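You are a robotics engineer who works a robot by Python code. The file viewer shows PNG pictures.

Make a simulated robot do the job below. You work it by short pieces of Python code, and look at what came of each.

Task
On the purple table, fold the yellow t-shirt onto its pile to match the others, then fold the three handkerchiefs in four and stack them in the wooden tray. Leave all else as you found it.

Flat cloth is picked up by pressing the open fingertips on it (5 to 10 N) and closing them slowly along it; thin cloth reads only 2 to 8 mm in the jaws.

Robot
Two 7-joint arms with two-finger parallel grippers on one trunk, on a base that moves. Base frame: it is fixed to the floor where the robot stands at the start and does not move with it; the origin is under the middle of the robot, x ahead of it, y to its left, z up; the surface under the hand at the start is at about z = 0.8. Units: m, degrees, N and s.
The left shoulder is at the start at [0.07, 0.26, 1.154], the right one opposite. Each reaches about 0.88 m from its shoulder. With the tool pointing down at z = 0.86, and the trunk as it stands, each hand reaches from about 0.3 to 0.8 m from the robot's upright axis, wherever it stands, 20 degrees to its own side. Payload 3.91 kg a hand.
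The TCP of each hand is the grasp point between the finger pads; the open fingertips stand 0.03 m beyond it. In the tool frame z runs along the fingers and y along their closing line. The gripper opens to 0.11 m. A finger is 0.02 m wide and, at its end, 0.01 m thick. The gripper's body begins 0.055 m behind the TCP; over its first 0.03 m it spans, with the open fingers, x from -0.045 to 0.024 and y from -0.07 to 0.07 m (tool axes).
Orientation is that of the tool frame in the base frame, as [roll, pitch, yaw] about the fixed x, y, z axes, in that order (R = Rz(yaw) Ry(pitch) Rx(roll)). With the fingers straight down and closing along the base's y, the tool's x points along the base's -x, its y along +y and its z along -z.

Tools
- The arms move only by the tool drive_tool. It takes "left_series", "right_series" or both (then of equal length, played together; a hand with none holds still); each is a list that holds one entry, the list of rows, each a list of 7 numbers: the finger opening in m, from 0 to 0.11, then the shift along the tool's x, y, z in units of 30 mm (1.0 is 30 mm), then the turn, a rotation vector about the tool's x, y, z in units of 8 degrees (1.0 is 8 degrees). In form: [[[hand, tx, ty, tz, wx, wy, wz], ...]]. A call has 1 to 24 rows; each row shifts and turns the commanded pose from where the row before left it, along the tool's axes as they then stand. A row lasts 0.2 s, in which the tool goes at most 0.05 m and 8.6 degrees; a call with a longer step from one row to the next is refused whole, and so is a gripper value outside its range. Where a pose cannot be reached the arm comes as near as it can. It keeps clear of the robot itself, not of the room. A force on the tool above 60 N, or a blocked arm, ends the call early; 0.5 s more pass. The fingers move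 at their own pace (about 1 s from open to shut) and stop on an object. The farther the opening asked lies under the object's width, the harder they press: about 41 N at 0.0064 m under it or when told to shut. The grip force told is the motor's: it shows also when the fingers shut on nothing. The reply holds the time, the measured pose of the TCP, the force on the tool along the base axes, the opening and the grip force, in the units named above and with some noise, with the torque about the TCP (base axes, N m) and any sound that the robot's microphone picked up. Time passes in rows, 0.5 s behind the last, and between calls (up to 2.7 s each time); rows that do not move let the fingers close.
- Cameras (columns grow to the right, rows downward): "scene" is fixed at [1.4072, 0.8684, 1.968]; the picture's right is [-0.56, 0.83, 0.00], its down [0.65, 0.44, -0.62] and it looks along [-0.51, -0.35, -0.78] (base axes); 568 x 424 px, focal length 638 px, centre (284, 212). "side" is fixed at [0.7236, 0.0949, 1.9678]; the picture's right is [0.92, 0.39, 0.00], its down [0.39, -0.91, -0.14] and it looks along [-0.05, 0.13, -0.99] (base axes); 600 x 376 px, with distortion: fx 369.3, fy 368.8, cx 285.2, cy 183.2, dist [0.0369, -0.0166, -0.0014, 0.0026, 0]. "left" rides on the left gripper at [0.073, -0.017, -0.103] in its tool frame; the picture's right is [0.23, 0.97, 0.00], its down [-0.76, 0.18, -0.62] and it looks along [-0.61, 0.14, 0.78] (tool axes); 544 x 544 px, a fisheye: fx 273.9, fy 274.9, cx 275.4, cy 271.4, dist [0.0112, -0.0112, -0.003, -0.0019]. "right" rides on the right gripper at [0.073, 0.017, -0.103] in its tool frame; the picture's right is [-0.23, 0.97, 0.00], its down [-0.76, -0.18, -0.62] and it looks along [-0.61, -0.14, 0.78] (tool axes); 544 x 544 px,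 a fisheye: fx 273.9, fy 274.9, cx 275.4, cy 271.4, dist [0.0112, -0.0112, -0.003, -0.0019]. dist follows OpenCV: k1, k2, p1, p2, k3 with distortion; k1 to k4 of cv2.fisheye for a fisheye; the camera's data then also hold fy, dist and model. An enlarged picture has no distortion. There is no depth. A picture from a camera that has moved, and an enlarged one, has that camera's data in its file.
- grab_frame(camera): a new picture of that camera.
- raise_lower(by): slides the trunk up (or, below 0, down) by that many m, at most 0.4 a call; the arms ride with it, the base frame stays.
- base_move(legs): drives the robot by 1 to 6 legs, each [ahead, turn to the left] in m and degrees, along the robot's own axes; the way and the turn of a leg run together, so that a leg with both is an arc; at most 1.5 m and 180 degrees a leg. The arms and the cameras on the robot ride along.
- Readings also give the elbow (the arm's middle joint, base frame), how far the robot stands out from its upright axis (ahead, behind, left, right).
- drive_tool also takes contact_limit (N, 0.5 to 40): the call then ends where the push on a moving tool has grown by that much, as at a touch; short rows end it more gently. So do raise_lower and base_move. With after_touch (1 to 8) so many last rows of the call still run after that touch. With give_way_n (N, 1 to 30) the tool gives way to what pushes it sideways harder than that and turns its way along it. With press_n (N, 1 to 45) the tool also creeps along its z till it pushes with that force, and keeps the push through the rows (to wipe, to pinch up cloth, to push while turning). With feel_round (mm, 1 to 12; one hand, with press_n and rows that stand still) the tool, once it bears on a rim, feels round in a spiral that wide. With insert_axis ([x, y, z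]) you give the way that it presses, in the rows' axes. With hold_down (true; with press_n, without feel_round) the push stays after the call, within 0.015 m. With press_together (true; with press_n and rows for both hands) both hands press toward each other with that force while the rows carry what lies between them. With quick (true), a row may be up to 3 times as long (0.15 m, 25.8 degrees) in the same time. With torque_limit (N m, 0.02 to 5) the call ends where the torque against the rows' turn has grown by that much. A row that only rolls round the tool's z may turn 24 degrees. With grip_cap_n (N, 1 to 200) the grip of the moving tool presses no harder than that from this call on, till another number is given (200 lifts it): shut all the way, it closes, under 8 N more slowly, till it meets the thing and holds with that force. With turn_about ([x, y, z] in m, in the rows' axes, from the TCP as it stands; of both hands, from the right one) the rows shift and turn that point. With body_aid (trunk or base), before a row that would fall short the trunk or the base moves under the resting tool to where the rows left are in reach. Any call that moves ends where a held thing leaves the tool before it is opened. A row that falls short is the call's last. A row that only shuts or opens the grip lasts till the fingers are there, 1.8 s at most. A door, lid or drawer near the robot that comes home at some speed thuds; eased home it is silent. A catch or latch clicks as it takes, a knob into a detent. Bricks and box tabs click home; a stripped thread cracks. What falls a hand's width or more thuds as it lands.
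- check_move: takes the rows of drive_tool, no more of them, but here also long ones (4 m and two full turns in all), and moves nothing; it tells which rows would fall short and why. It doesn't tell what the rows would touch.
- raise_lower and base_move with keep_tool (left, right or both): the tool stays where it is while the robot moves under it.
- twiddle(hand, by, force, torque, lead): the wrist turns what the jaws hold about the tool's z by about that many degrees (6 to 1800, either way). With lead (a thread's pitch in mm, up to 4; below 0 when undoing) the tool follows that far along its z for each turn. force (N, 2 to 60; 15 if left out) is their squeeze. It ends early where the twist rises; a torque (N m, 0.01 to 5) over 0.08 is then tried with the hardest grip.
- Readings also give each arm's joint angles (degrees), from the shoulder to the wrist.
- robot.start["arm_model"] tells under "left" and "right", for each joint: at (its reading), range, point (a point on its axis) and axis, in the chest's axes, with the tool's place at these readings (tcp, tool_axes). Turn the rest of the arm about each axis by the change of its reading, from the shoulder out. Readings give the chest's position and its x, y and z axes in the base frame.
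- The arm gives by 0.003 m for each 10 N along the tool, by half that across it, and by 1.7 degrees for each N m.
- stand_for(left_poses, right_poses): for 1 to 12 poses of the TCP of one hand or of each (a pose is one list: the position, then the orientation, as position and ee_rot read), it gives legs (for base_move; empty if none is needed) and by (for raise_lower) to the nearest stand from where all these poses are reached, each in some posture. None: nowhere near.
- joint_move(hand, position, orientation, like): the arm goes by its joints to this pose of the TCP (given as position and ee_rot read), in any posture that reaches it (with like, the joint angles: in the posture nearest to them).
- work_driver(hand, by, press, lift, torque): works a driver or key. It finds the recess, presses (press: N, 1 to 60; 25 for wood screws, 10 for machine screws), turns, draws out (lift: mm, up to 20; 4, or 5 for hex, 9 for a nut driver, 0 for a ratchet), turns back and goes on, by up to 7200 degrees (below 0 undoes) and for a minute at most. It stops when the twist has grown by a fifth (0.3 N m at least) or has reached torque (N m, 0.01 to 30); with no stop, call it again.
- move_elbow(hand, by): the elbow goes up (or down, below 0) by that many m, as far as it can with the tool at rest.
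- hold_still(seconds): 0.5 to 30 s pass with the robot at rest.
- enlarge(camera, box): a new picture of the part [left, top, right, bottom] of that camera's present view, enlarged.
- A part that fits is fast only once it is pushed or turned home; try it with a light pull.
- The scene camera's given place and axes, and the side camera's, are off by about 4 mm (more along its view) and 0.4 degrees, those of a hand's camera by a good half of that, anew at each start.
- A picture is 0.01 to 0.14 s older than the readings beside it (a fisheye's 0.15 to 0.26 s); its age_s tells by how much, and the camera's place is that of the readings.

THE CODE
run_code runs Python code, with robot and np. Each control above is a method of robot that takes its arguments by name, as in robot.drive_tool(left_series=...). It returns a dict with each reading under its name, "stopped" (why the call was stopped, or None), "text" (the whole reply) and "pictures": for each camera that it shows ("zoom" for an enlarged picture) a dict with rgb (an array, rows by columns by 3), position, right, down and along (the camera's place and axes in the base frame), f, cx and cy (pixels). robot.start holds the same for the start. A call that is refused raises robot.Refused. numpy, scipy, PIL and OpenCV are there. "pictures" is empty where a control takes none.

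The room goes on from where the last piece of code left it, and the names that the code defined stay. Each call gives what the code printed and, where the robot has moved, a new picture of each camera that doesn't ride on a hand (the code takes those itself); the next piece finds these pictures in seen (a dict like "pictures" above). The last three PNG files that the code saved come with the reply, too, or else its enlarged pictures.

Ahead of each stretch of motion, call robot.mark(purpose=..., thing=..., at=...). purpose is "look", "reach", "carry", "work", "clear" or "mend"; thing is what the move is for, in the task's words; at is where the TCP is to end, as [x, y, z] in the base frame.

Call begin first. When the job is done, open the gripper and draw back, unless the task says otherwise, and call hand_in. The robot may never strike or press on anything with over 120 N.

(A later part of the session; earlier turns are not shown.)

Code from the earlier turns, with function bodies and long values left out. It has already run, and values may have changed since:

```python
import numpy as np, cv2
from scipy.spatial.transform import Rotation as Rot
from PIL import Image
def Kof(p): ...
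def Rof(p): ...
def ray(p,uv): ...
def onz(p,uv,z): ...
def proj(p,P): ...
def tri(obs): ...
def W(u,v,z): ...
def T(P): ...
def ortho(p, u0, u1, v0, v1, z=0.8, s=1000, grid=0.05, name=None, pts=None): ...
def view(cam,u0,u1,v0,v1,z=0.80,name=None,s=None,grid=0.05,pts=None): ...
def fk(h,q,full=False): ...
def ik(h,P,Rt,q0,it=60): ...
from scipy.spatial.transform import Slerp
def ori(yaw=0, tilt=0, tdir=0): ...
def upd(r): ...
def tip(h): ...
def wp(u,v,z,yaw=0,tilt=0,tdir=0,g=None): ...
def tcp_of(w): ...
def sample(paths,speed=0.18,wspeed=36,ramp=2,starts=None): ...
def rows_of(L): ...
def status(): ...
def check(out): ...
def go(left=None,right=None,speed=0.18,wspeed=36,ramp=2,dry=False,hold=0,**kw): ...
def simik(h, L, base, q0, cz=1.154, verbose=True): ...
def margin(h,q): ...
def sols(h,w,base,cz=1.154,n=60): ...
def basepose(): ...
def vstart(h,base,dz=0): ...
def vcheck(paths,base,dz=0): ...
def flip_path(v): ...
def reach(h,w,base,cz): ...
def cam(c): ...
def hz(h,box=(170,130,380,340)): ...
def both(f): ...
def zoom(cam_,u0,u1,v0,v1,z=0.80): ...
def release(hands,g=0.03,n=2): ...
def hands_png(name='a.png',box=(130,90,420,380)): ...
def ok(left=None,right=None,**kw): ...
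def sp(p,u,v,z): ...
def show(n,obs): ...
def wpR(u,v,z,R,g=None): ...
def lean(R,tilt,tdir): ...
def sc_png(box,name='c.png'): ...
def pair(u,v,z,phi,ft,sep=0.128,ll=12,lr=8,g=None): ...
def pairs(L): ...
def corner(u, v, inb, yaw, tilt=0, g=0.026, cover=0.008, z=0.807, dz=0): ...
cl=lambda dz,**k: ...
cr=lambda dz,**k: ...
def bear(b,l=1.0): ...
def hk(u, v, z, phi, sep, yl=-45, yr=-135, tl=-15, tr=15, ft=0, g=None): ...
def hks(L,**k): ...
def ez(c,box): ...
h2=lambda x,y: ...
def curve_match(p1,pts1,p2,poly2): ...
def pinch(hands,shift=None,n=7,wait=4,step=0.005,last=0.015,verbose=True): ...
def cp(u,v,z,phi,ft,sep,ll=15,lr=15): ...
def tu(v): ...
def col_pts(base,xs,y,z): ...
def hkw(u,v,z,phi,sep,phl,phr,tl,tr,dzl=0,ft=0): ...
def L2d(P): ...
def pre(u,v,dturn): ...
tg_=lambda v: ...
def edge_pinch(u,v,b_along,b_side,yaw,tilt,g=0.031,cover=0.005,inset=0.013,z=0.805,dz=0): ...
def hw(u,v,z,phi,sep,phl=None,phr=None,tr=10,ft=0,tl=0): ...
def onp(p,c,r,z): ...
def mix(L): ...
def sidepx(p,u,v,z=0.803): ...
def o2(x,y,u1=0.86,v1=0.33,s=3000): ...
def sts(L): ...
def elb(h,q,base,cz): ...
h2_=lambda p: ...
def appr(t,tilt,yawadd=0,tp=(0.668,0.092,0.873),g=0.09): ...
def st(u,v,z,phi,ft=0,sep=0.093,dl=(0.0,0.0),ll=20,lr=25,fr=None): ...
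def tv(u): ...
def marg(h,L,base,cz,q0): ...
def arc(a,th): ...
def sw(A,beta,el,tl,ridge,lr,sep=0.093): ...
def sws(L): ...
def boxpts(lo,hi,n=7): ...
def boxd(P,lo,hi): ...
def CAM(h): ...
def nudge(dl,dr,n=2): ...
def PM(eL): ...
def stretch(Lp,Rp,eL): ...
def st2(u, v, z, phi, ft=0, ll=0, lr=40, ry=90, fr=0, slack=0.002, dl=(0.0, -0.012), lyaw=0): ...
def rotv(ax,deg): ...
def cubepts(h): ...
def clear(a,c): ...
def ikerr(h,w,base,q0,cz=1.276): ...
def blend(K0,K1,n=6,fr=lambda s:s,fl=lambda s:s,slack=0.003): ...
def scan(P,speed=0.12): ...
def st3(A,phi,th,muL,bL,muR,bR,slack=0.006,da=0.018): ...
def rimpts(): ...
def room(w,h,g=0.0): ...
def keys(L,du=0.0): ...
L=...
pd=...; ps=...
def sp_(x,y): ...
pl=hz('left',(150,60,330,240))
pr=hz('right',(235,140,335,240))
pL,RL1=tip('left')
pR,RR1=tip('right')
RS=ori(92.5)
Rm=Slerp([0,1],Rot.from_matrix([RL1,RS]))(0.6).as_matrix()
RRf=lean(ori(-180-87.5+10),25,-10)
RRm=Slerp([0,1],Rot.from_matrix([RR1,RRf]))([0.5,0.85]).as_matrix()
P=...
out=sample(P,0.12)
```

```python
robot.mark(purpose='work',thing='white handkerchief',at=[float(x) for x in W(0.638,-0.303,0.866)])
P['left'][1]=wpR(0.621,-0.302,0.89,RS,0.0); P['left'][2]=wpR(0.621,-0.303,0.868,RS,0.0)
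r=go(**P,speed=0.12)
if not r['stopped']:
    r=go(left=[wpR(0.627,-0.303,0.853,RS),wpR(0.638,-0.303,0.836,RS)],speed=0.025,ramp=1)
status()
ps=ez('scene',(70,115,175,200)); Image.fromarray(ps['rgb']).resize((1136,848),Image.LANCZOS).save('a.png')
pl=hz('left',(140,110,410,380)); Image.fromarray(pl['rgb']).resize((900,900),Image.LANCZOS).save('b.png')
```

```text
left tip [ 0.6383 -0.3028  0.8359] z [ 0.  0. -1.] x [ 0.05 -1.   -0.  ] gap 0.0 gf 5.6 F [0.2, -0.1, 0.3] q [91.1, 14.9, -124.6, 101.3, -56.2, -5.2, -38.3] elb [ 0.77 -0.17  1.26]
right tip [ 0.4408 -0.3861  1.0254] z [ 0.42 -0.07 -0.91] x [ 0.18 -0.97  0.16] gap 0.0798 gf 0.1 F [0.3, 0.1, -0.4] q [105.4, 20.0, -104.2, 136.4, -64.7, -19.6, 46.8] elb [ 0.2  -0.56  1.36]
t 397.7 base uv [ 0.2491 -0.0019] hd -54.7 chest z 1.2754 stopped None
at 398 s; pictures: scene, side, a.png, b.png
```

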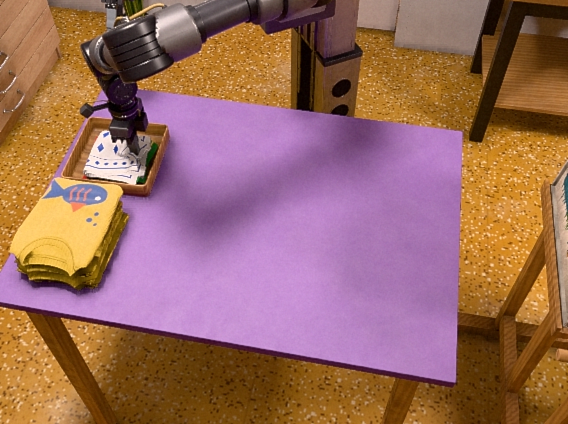

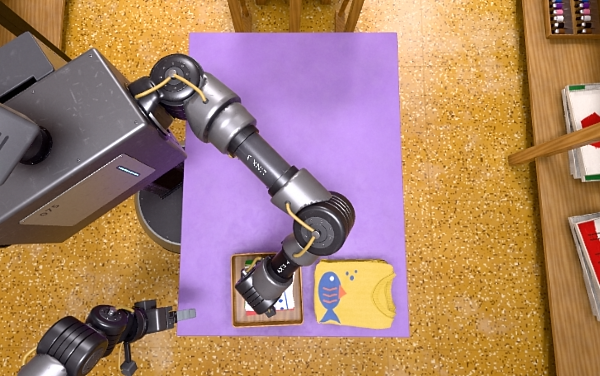

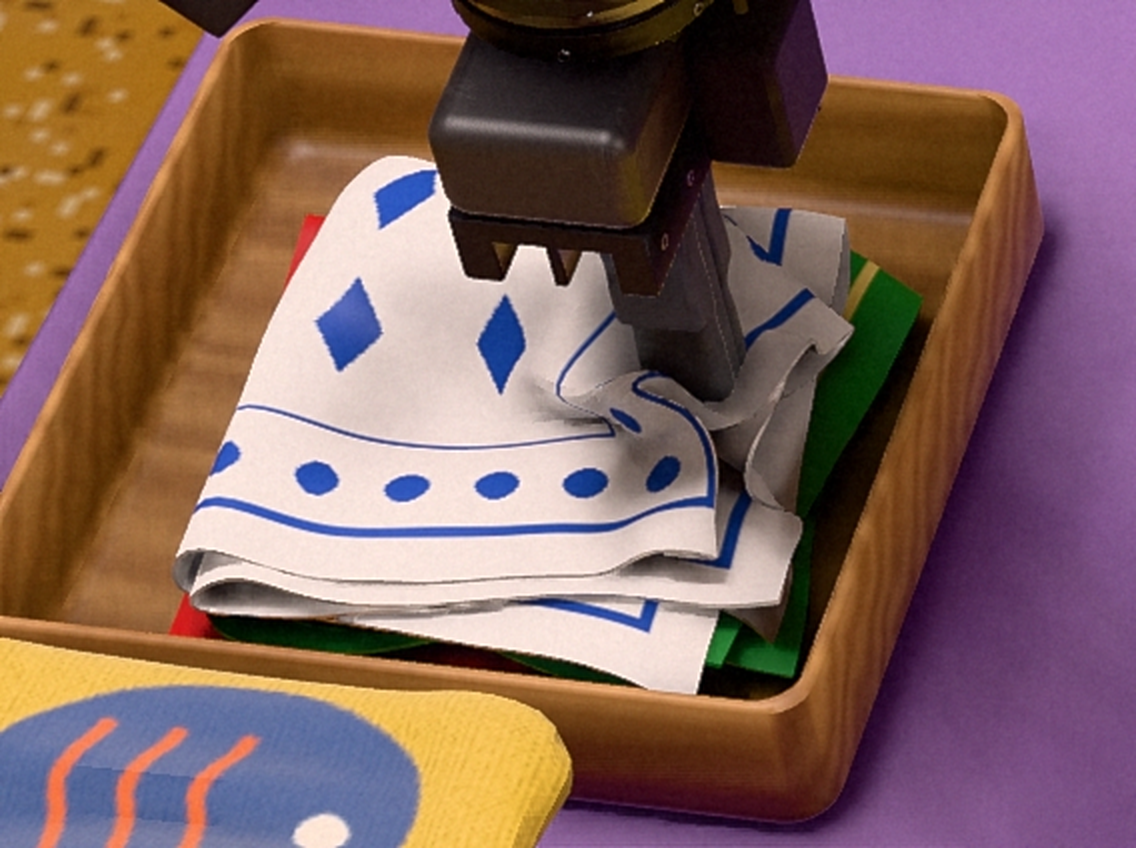

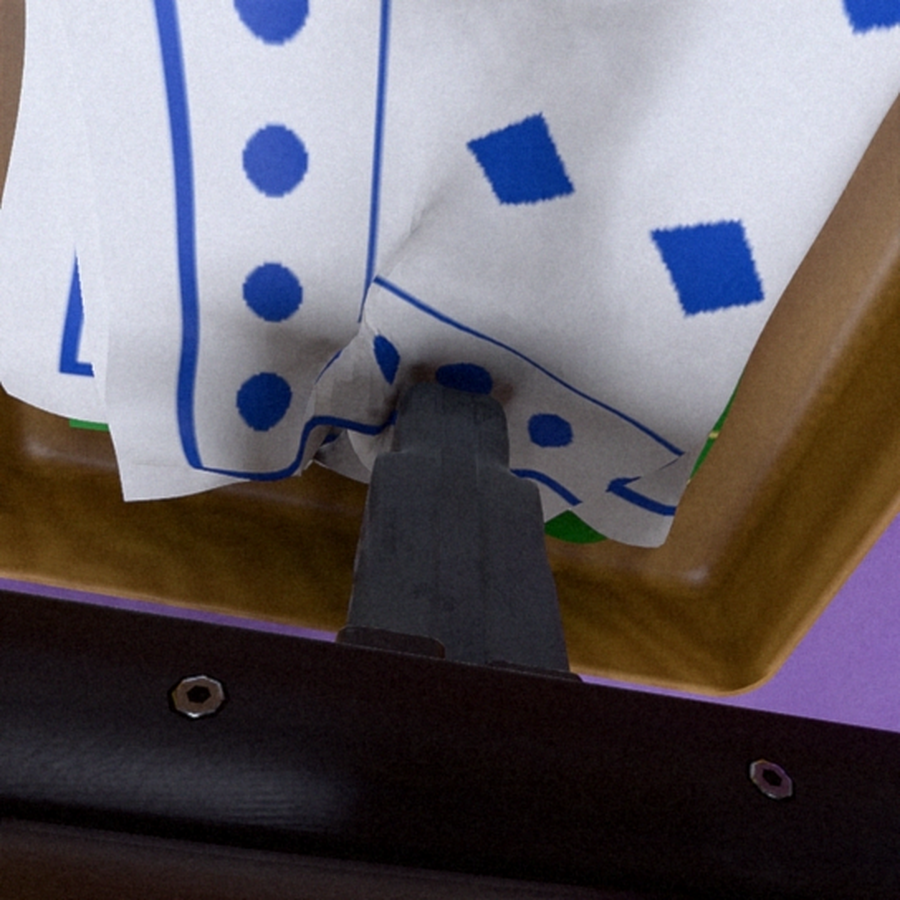

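```python
robot.mark(purpose='work',thing='white handkerchief',at=[float(x) for x in W(0.607,-0.307,0.864)])
r=go(left=[wpR(0.630,-0.3035,0.8335,RS),wpR(0.607,-0.307,0.8335,RS)],speed=0.025,ramp=1)
status()
ps=ez('scene',(70,115,175,200)); Image.fromarray(ps['rgb']).resize((1136,848),Image.LANCZOS).save('a.png')
pl=hz('left',(110,110,380,380)); Image.fromarray(pl['rgb']).resize((900,900),Image.LANCZOS).save('b.png')
```

```text
left tip [ 0.6071 -0.3064  0.8338] z [ 0.  0. -1.] x [ 0.05 -1.   -0.  ] gap 0.0 gf 6.2 F [0.6, 0.4, 0.5] q [90.1, 11.4, -123.3, 102.2, -57.4, -6.6, -33.9] elb [ 0.76 -0.18  1.26]
right tip [ 0.4407 -0.3861  1.0254] z [ 0.42 -0.07 -0.91] x [ 0.18 -0.97  0.16] gap 0.0798 gf 0.1 F [0.2, 0.2, -0.4] q [105.4, 20.0, -104.2, 136.4, -64.7, -19.6, 46.8] elb [ 0.2  -0.56  1.36]
t 399.7 base uv [ 0.2491 -0.0019] hd -54.7 chest z 1.2754 stopped None
at 400 s; pictures: scene, side, a.png, b.png
```

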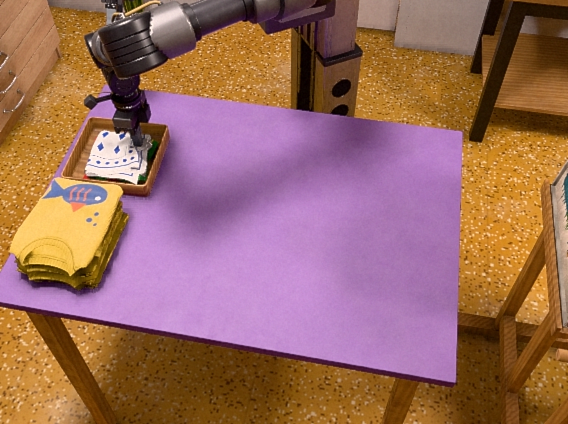

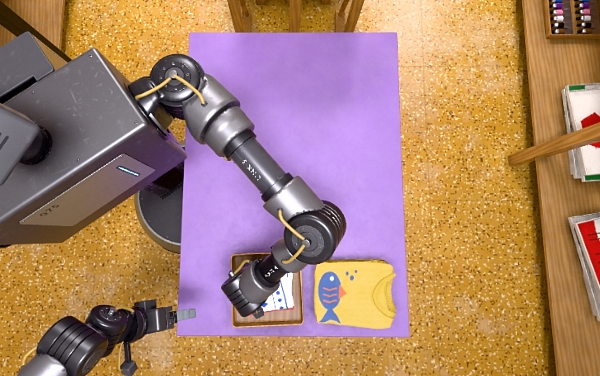

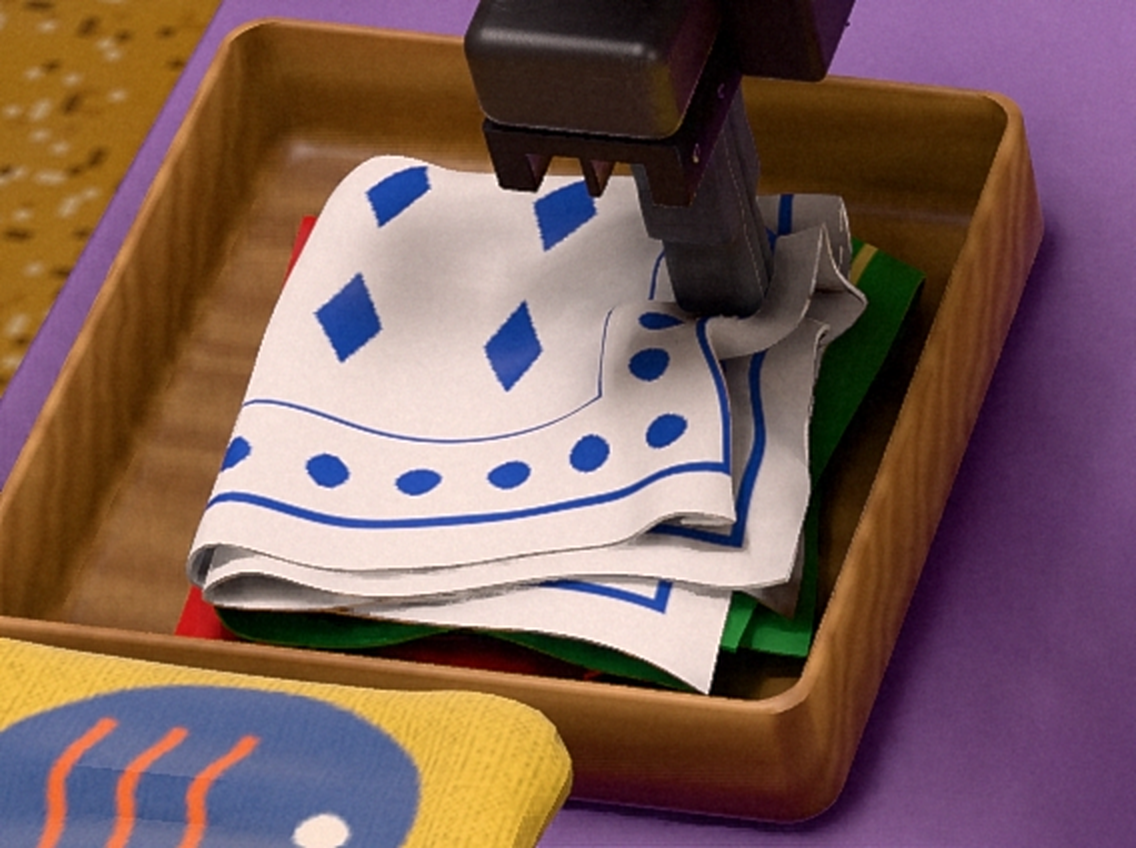

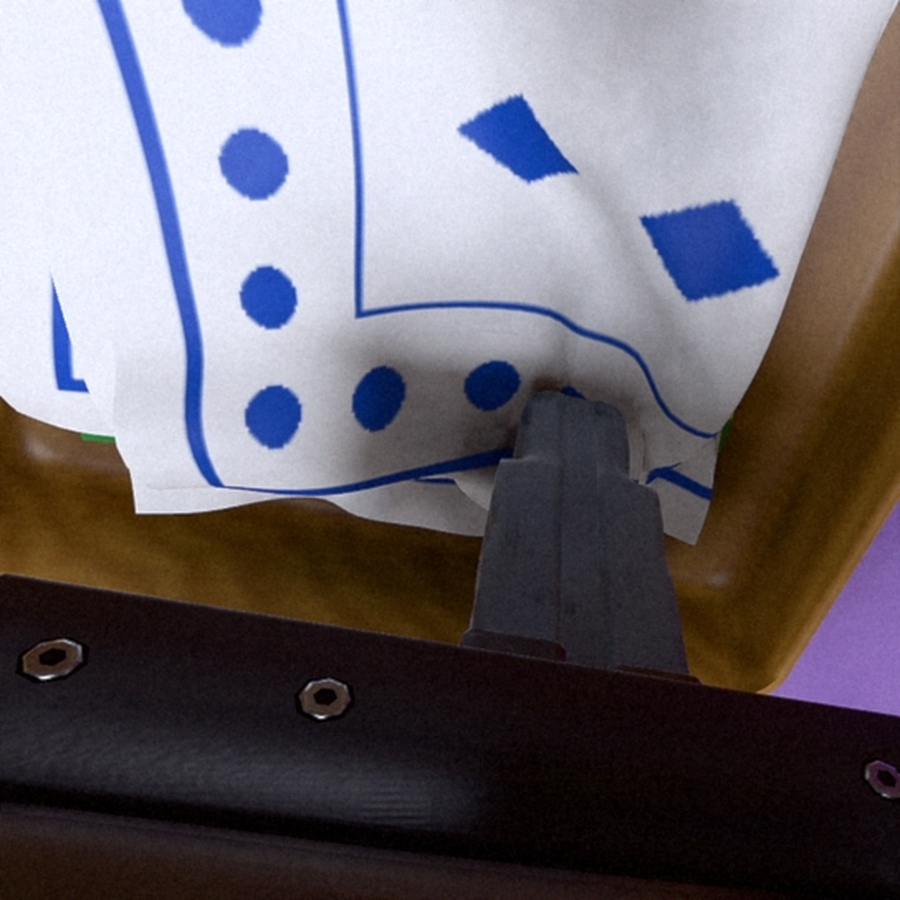

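```python
robot.mark(purpose='clear',thing='white handkerchief',at=[float(x) for x in W(0.62,-0.19,1.03)])
L=[wpR(0.607,-0.306,0.87,RS,0.0),wpR(0.612,-0.27,0.94,RS,0.02),wpR(0.625,-0.19,1.0,RS,0.06)]
if ok(left=L,speed=0.12):
    r=go(left=L,speed=0.12); status()
    ps=ez('scene',(70,115,175,200)); Image.fromarray(ps['rgb']).resize((1136,848),Image.LANCZOS).save('a.png')
    pl=hz('left',(150,30,370,250)); Image.fromarray(pl['rgb']).resize((900,900),Image.LANCZOS).save('b.png')
    pd=view('side',0.53,0.77,-0.47,-0.22,z=0.838,name='c.png',s=3500,grid=0.02)
```

```text
11 rows; every row is in reach
left tip [ 0.6255 -0.1893  0.9996] z [-0.   -0.01 -1.  ] x [ 0.04 -1.    0.01] gap 0.0599 gf 0.1 F [0.1, -0.1, -0.3] q [112.5, 27.8, -117.0, 138.6, -64.4, 1.2, -16.7] elb [ 0.81 -0.08  1.4 ]
right tip [ 0.4408 -0.3859  1.0255] z [ 0.42 -0.07 -0.91] x [ 0.18 -0.97  0.16] gap 0.0798 gf 0.1 F [0.2, 0.2, -0.3] q [105.4, 20.0, -104.2, 136.5, -64.7, -19.5, 46.8] elb [ 0.2  -0.56  1.36]
t 402.3 base uv [ 0.2491 -0.0019] hd -54.7 chest z 1.2751 stopped None
at 402 s; pictures: scene, side, a.png, b.png, c.png
```

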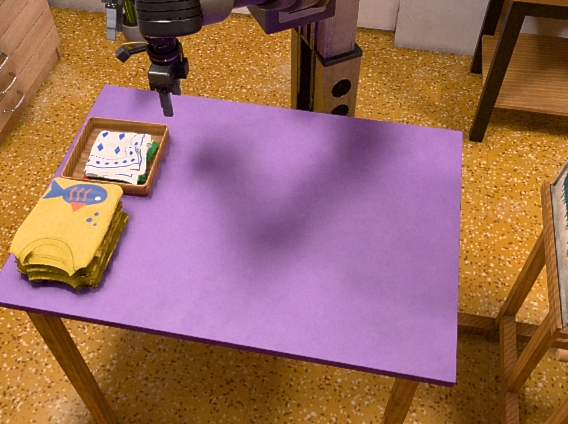

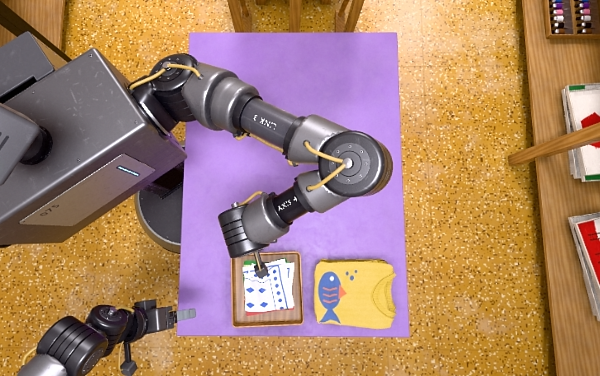

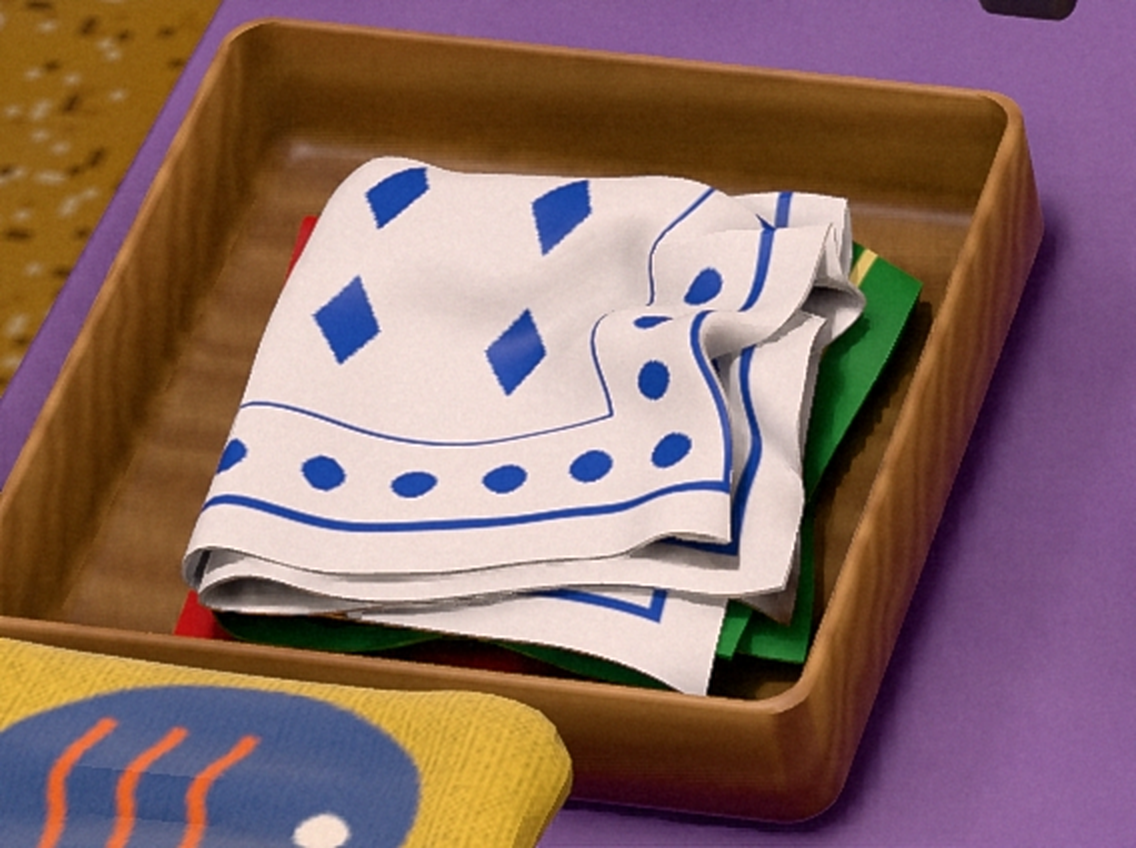

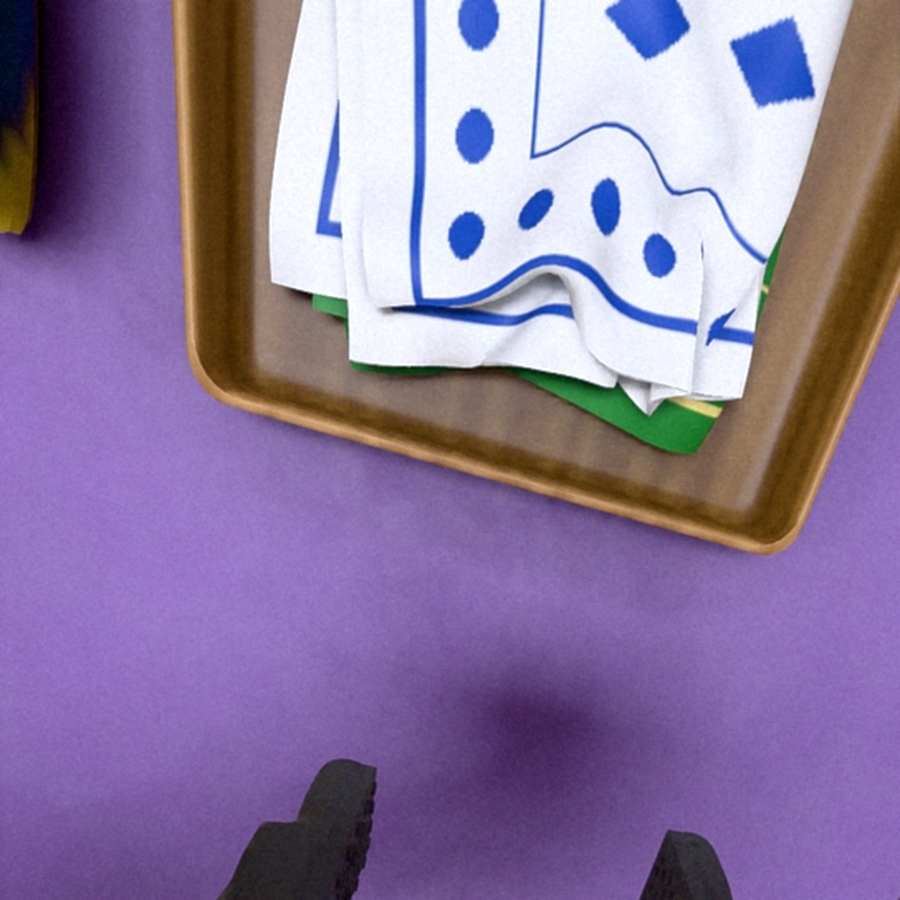

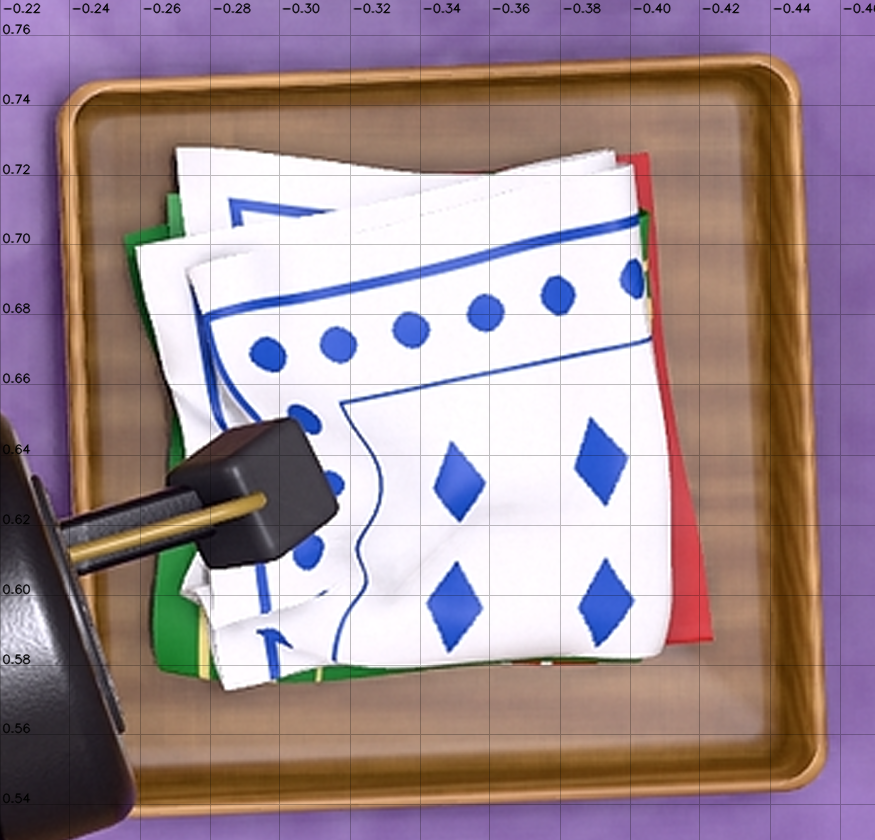

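```python
h3=lambda p:(p[0]*544/900,p[1]*544/900)
for n,a,c in [('dot1',(671,450),(466,235)),('dot2',(653,380),(536,208)),('dot3',(650,321),(606,206)),('dot4',(704,285),(658,255)),('s2',(590,466),(475,135)),('inner',(611,415),(532,156)),('line crest',(700,318),(560,260)),('A',(864,298),(648,414)),('near crest',(828,228),(692,392))]:
    X,er=tri([(ps,h2_(a)),(pl,h3(c))]); print(n,T(X).round(3),er)
S=robot.start['pictures']
top=np.hstack([S['scene']['rgb'],cam('scene')['rgb']]); bot=np.hstack([S['side']['rgb'],cam('side')['rgb']])
Image.fromarray(np.vstack([np.pad(top,((0,0),(0,bot.shape[1]-top.shape[1]),(0,0))),bot])).save('a.png')
Image.fromarray(ez('scene',(0,105,190,300))['rgb']).resize((1136,848),Image.LANCZOS).save('b.png')
view('side',0.52,1.08,-0.50,-0.20,z=0.86,name='c.png',s=1900,grid=0.05);
```

```text
dot1 [ 0.67  -0.295  0.837] [0.0011, 0.0011]
dot2 [ 0.652 -0.305  0.84 ] [0.0011, 0.0011]
dot3 [ 0.632 -0.312  0.84 ] [0.002, 0.002]
dot4 [ 0.613 -0.307  0.834] [0.0012, 0.0012]
s2 [ 0.673 -0.316  0.829] [0.001, 0.001]
inner [ 0.656 -0.317  0.83 ] [0.0011, 0.0011]
line crest [ 0.642 -0.295  0.854] [0.0006, 0.0006]
A [ 0.601 -0.271  0.825] [0.0015, 0.0015]
near crest [ 0.591 -0.28   0.838] [0.0023, 0.0023]
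at 402 s; pictures: a.png, b.png, c.png
```

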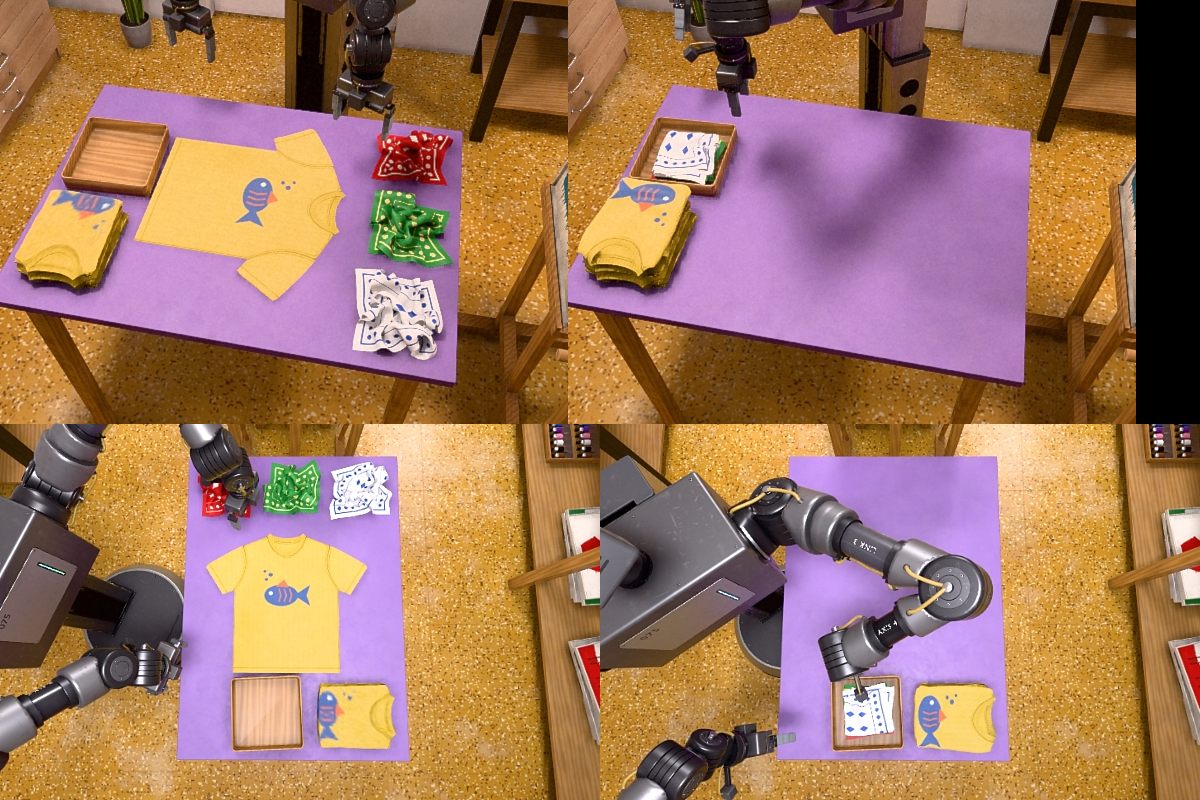

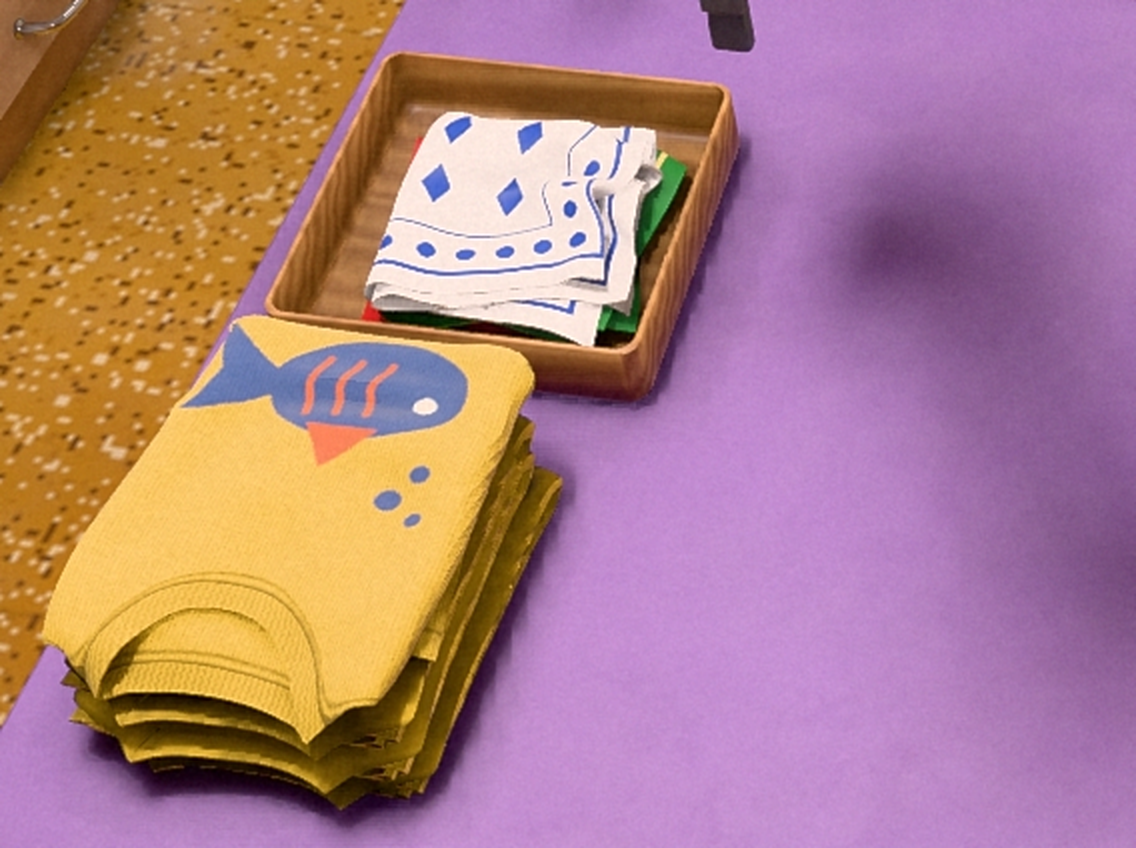

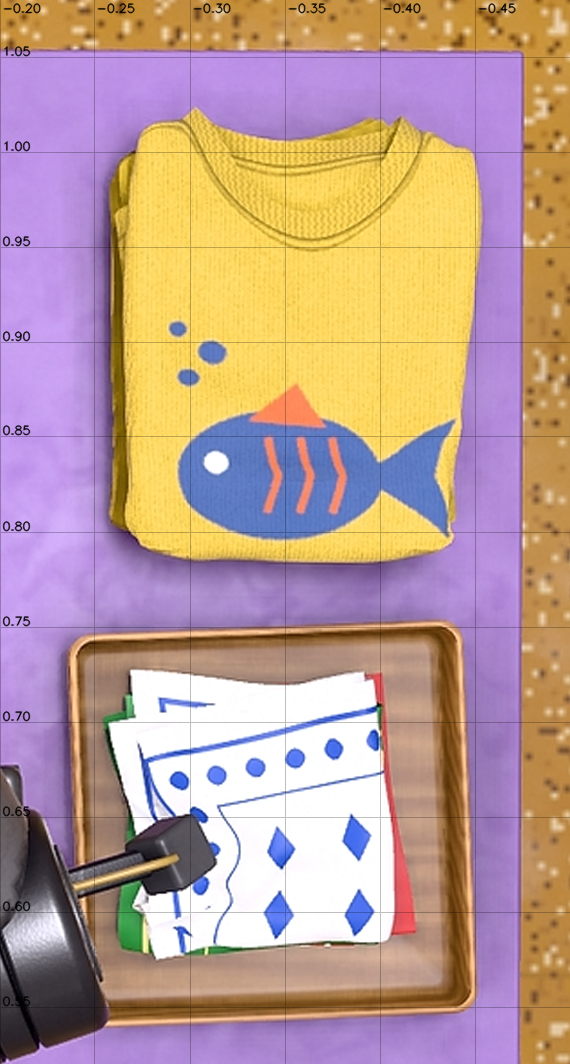

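Request:
hand_in()

```text
Handed in.
```

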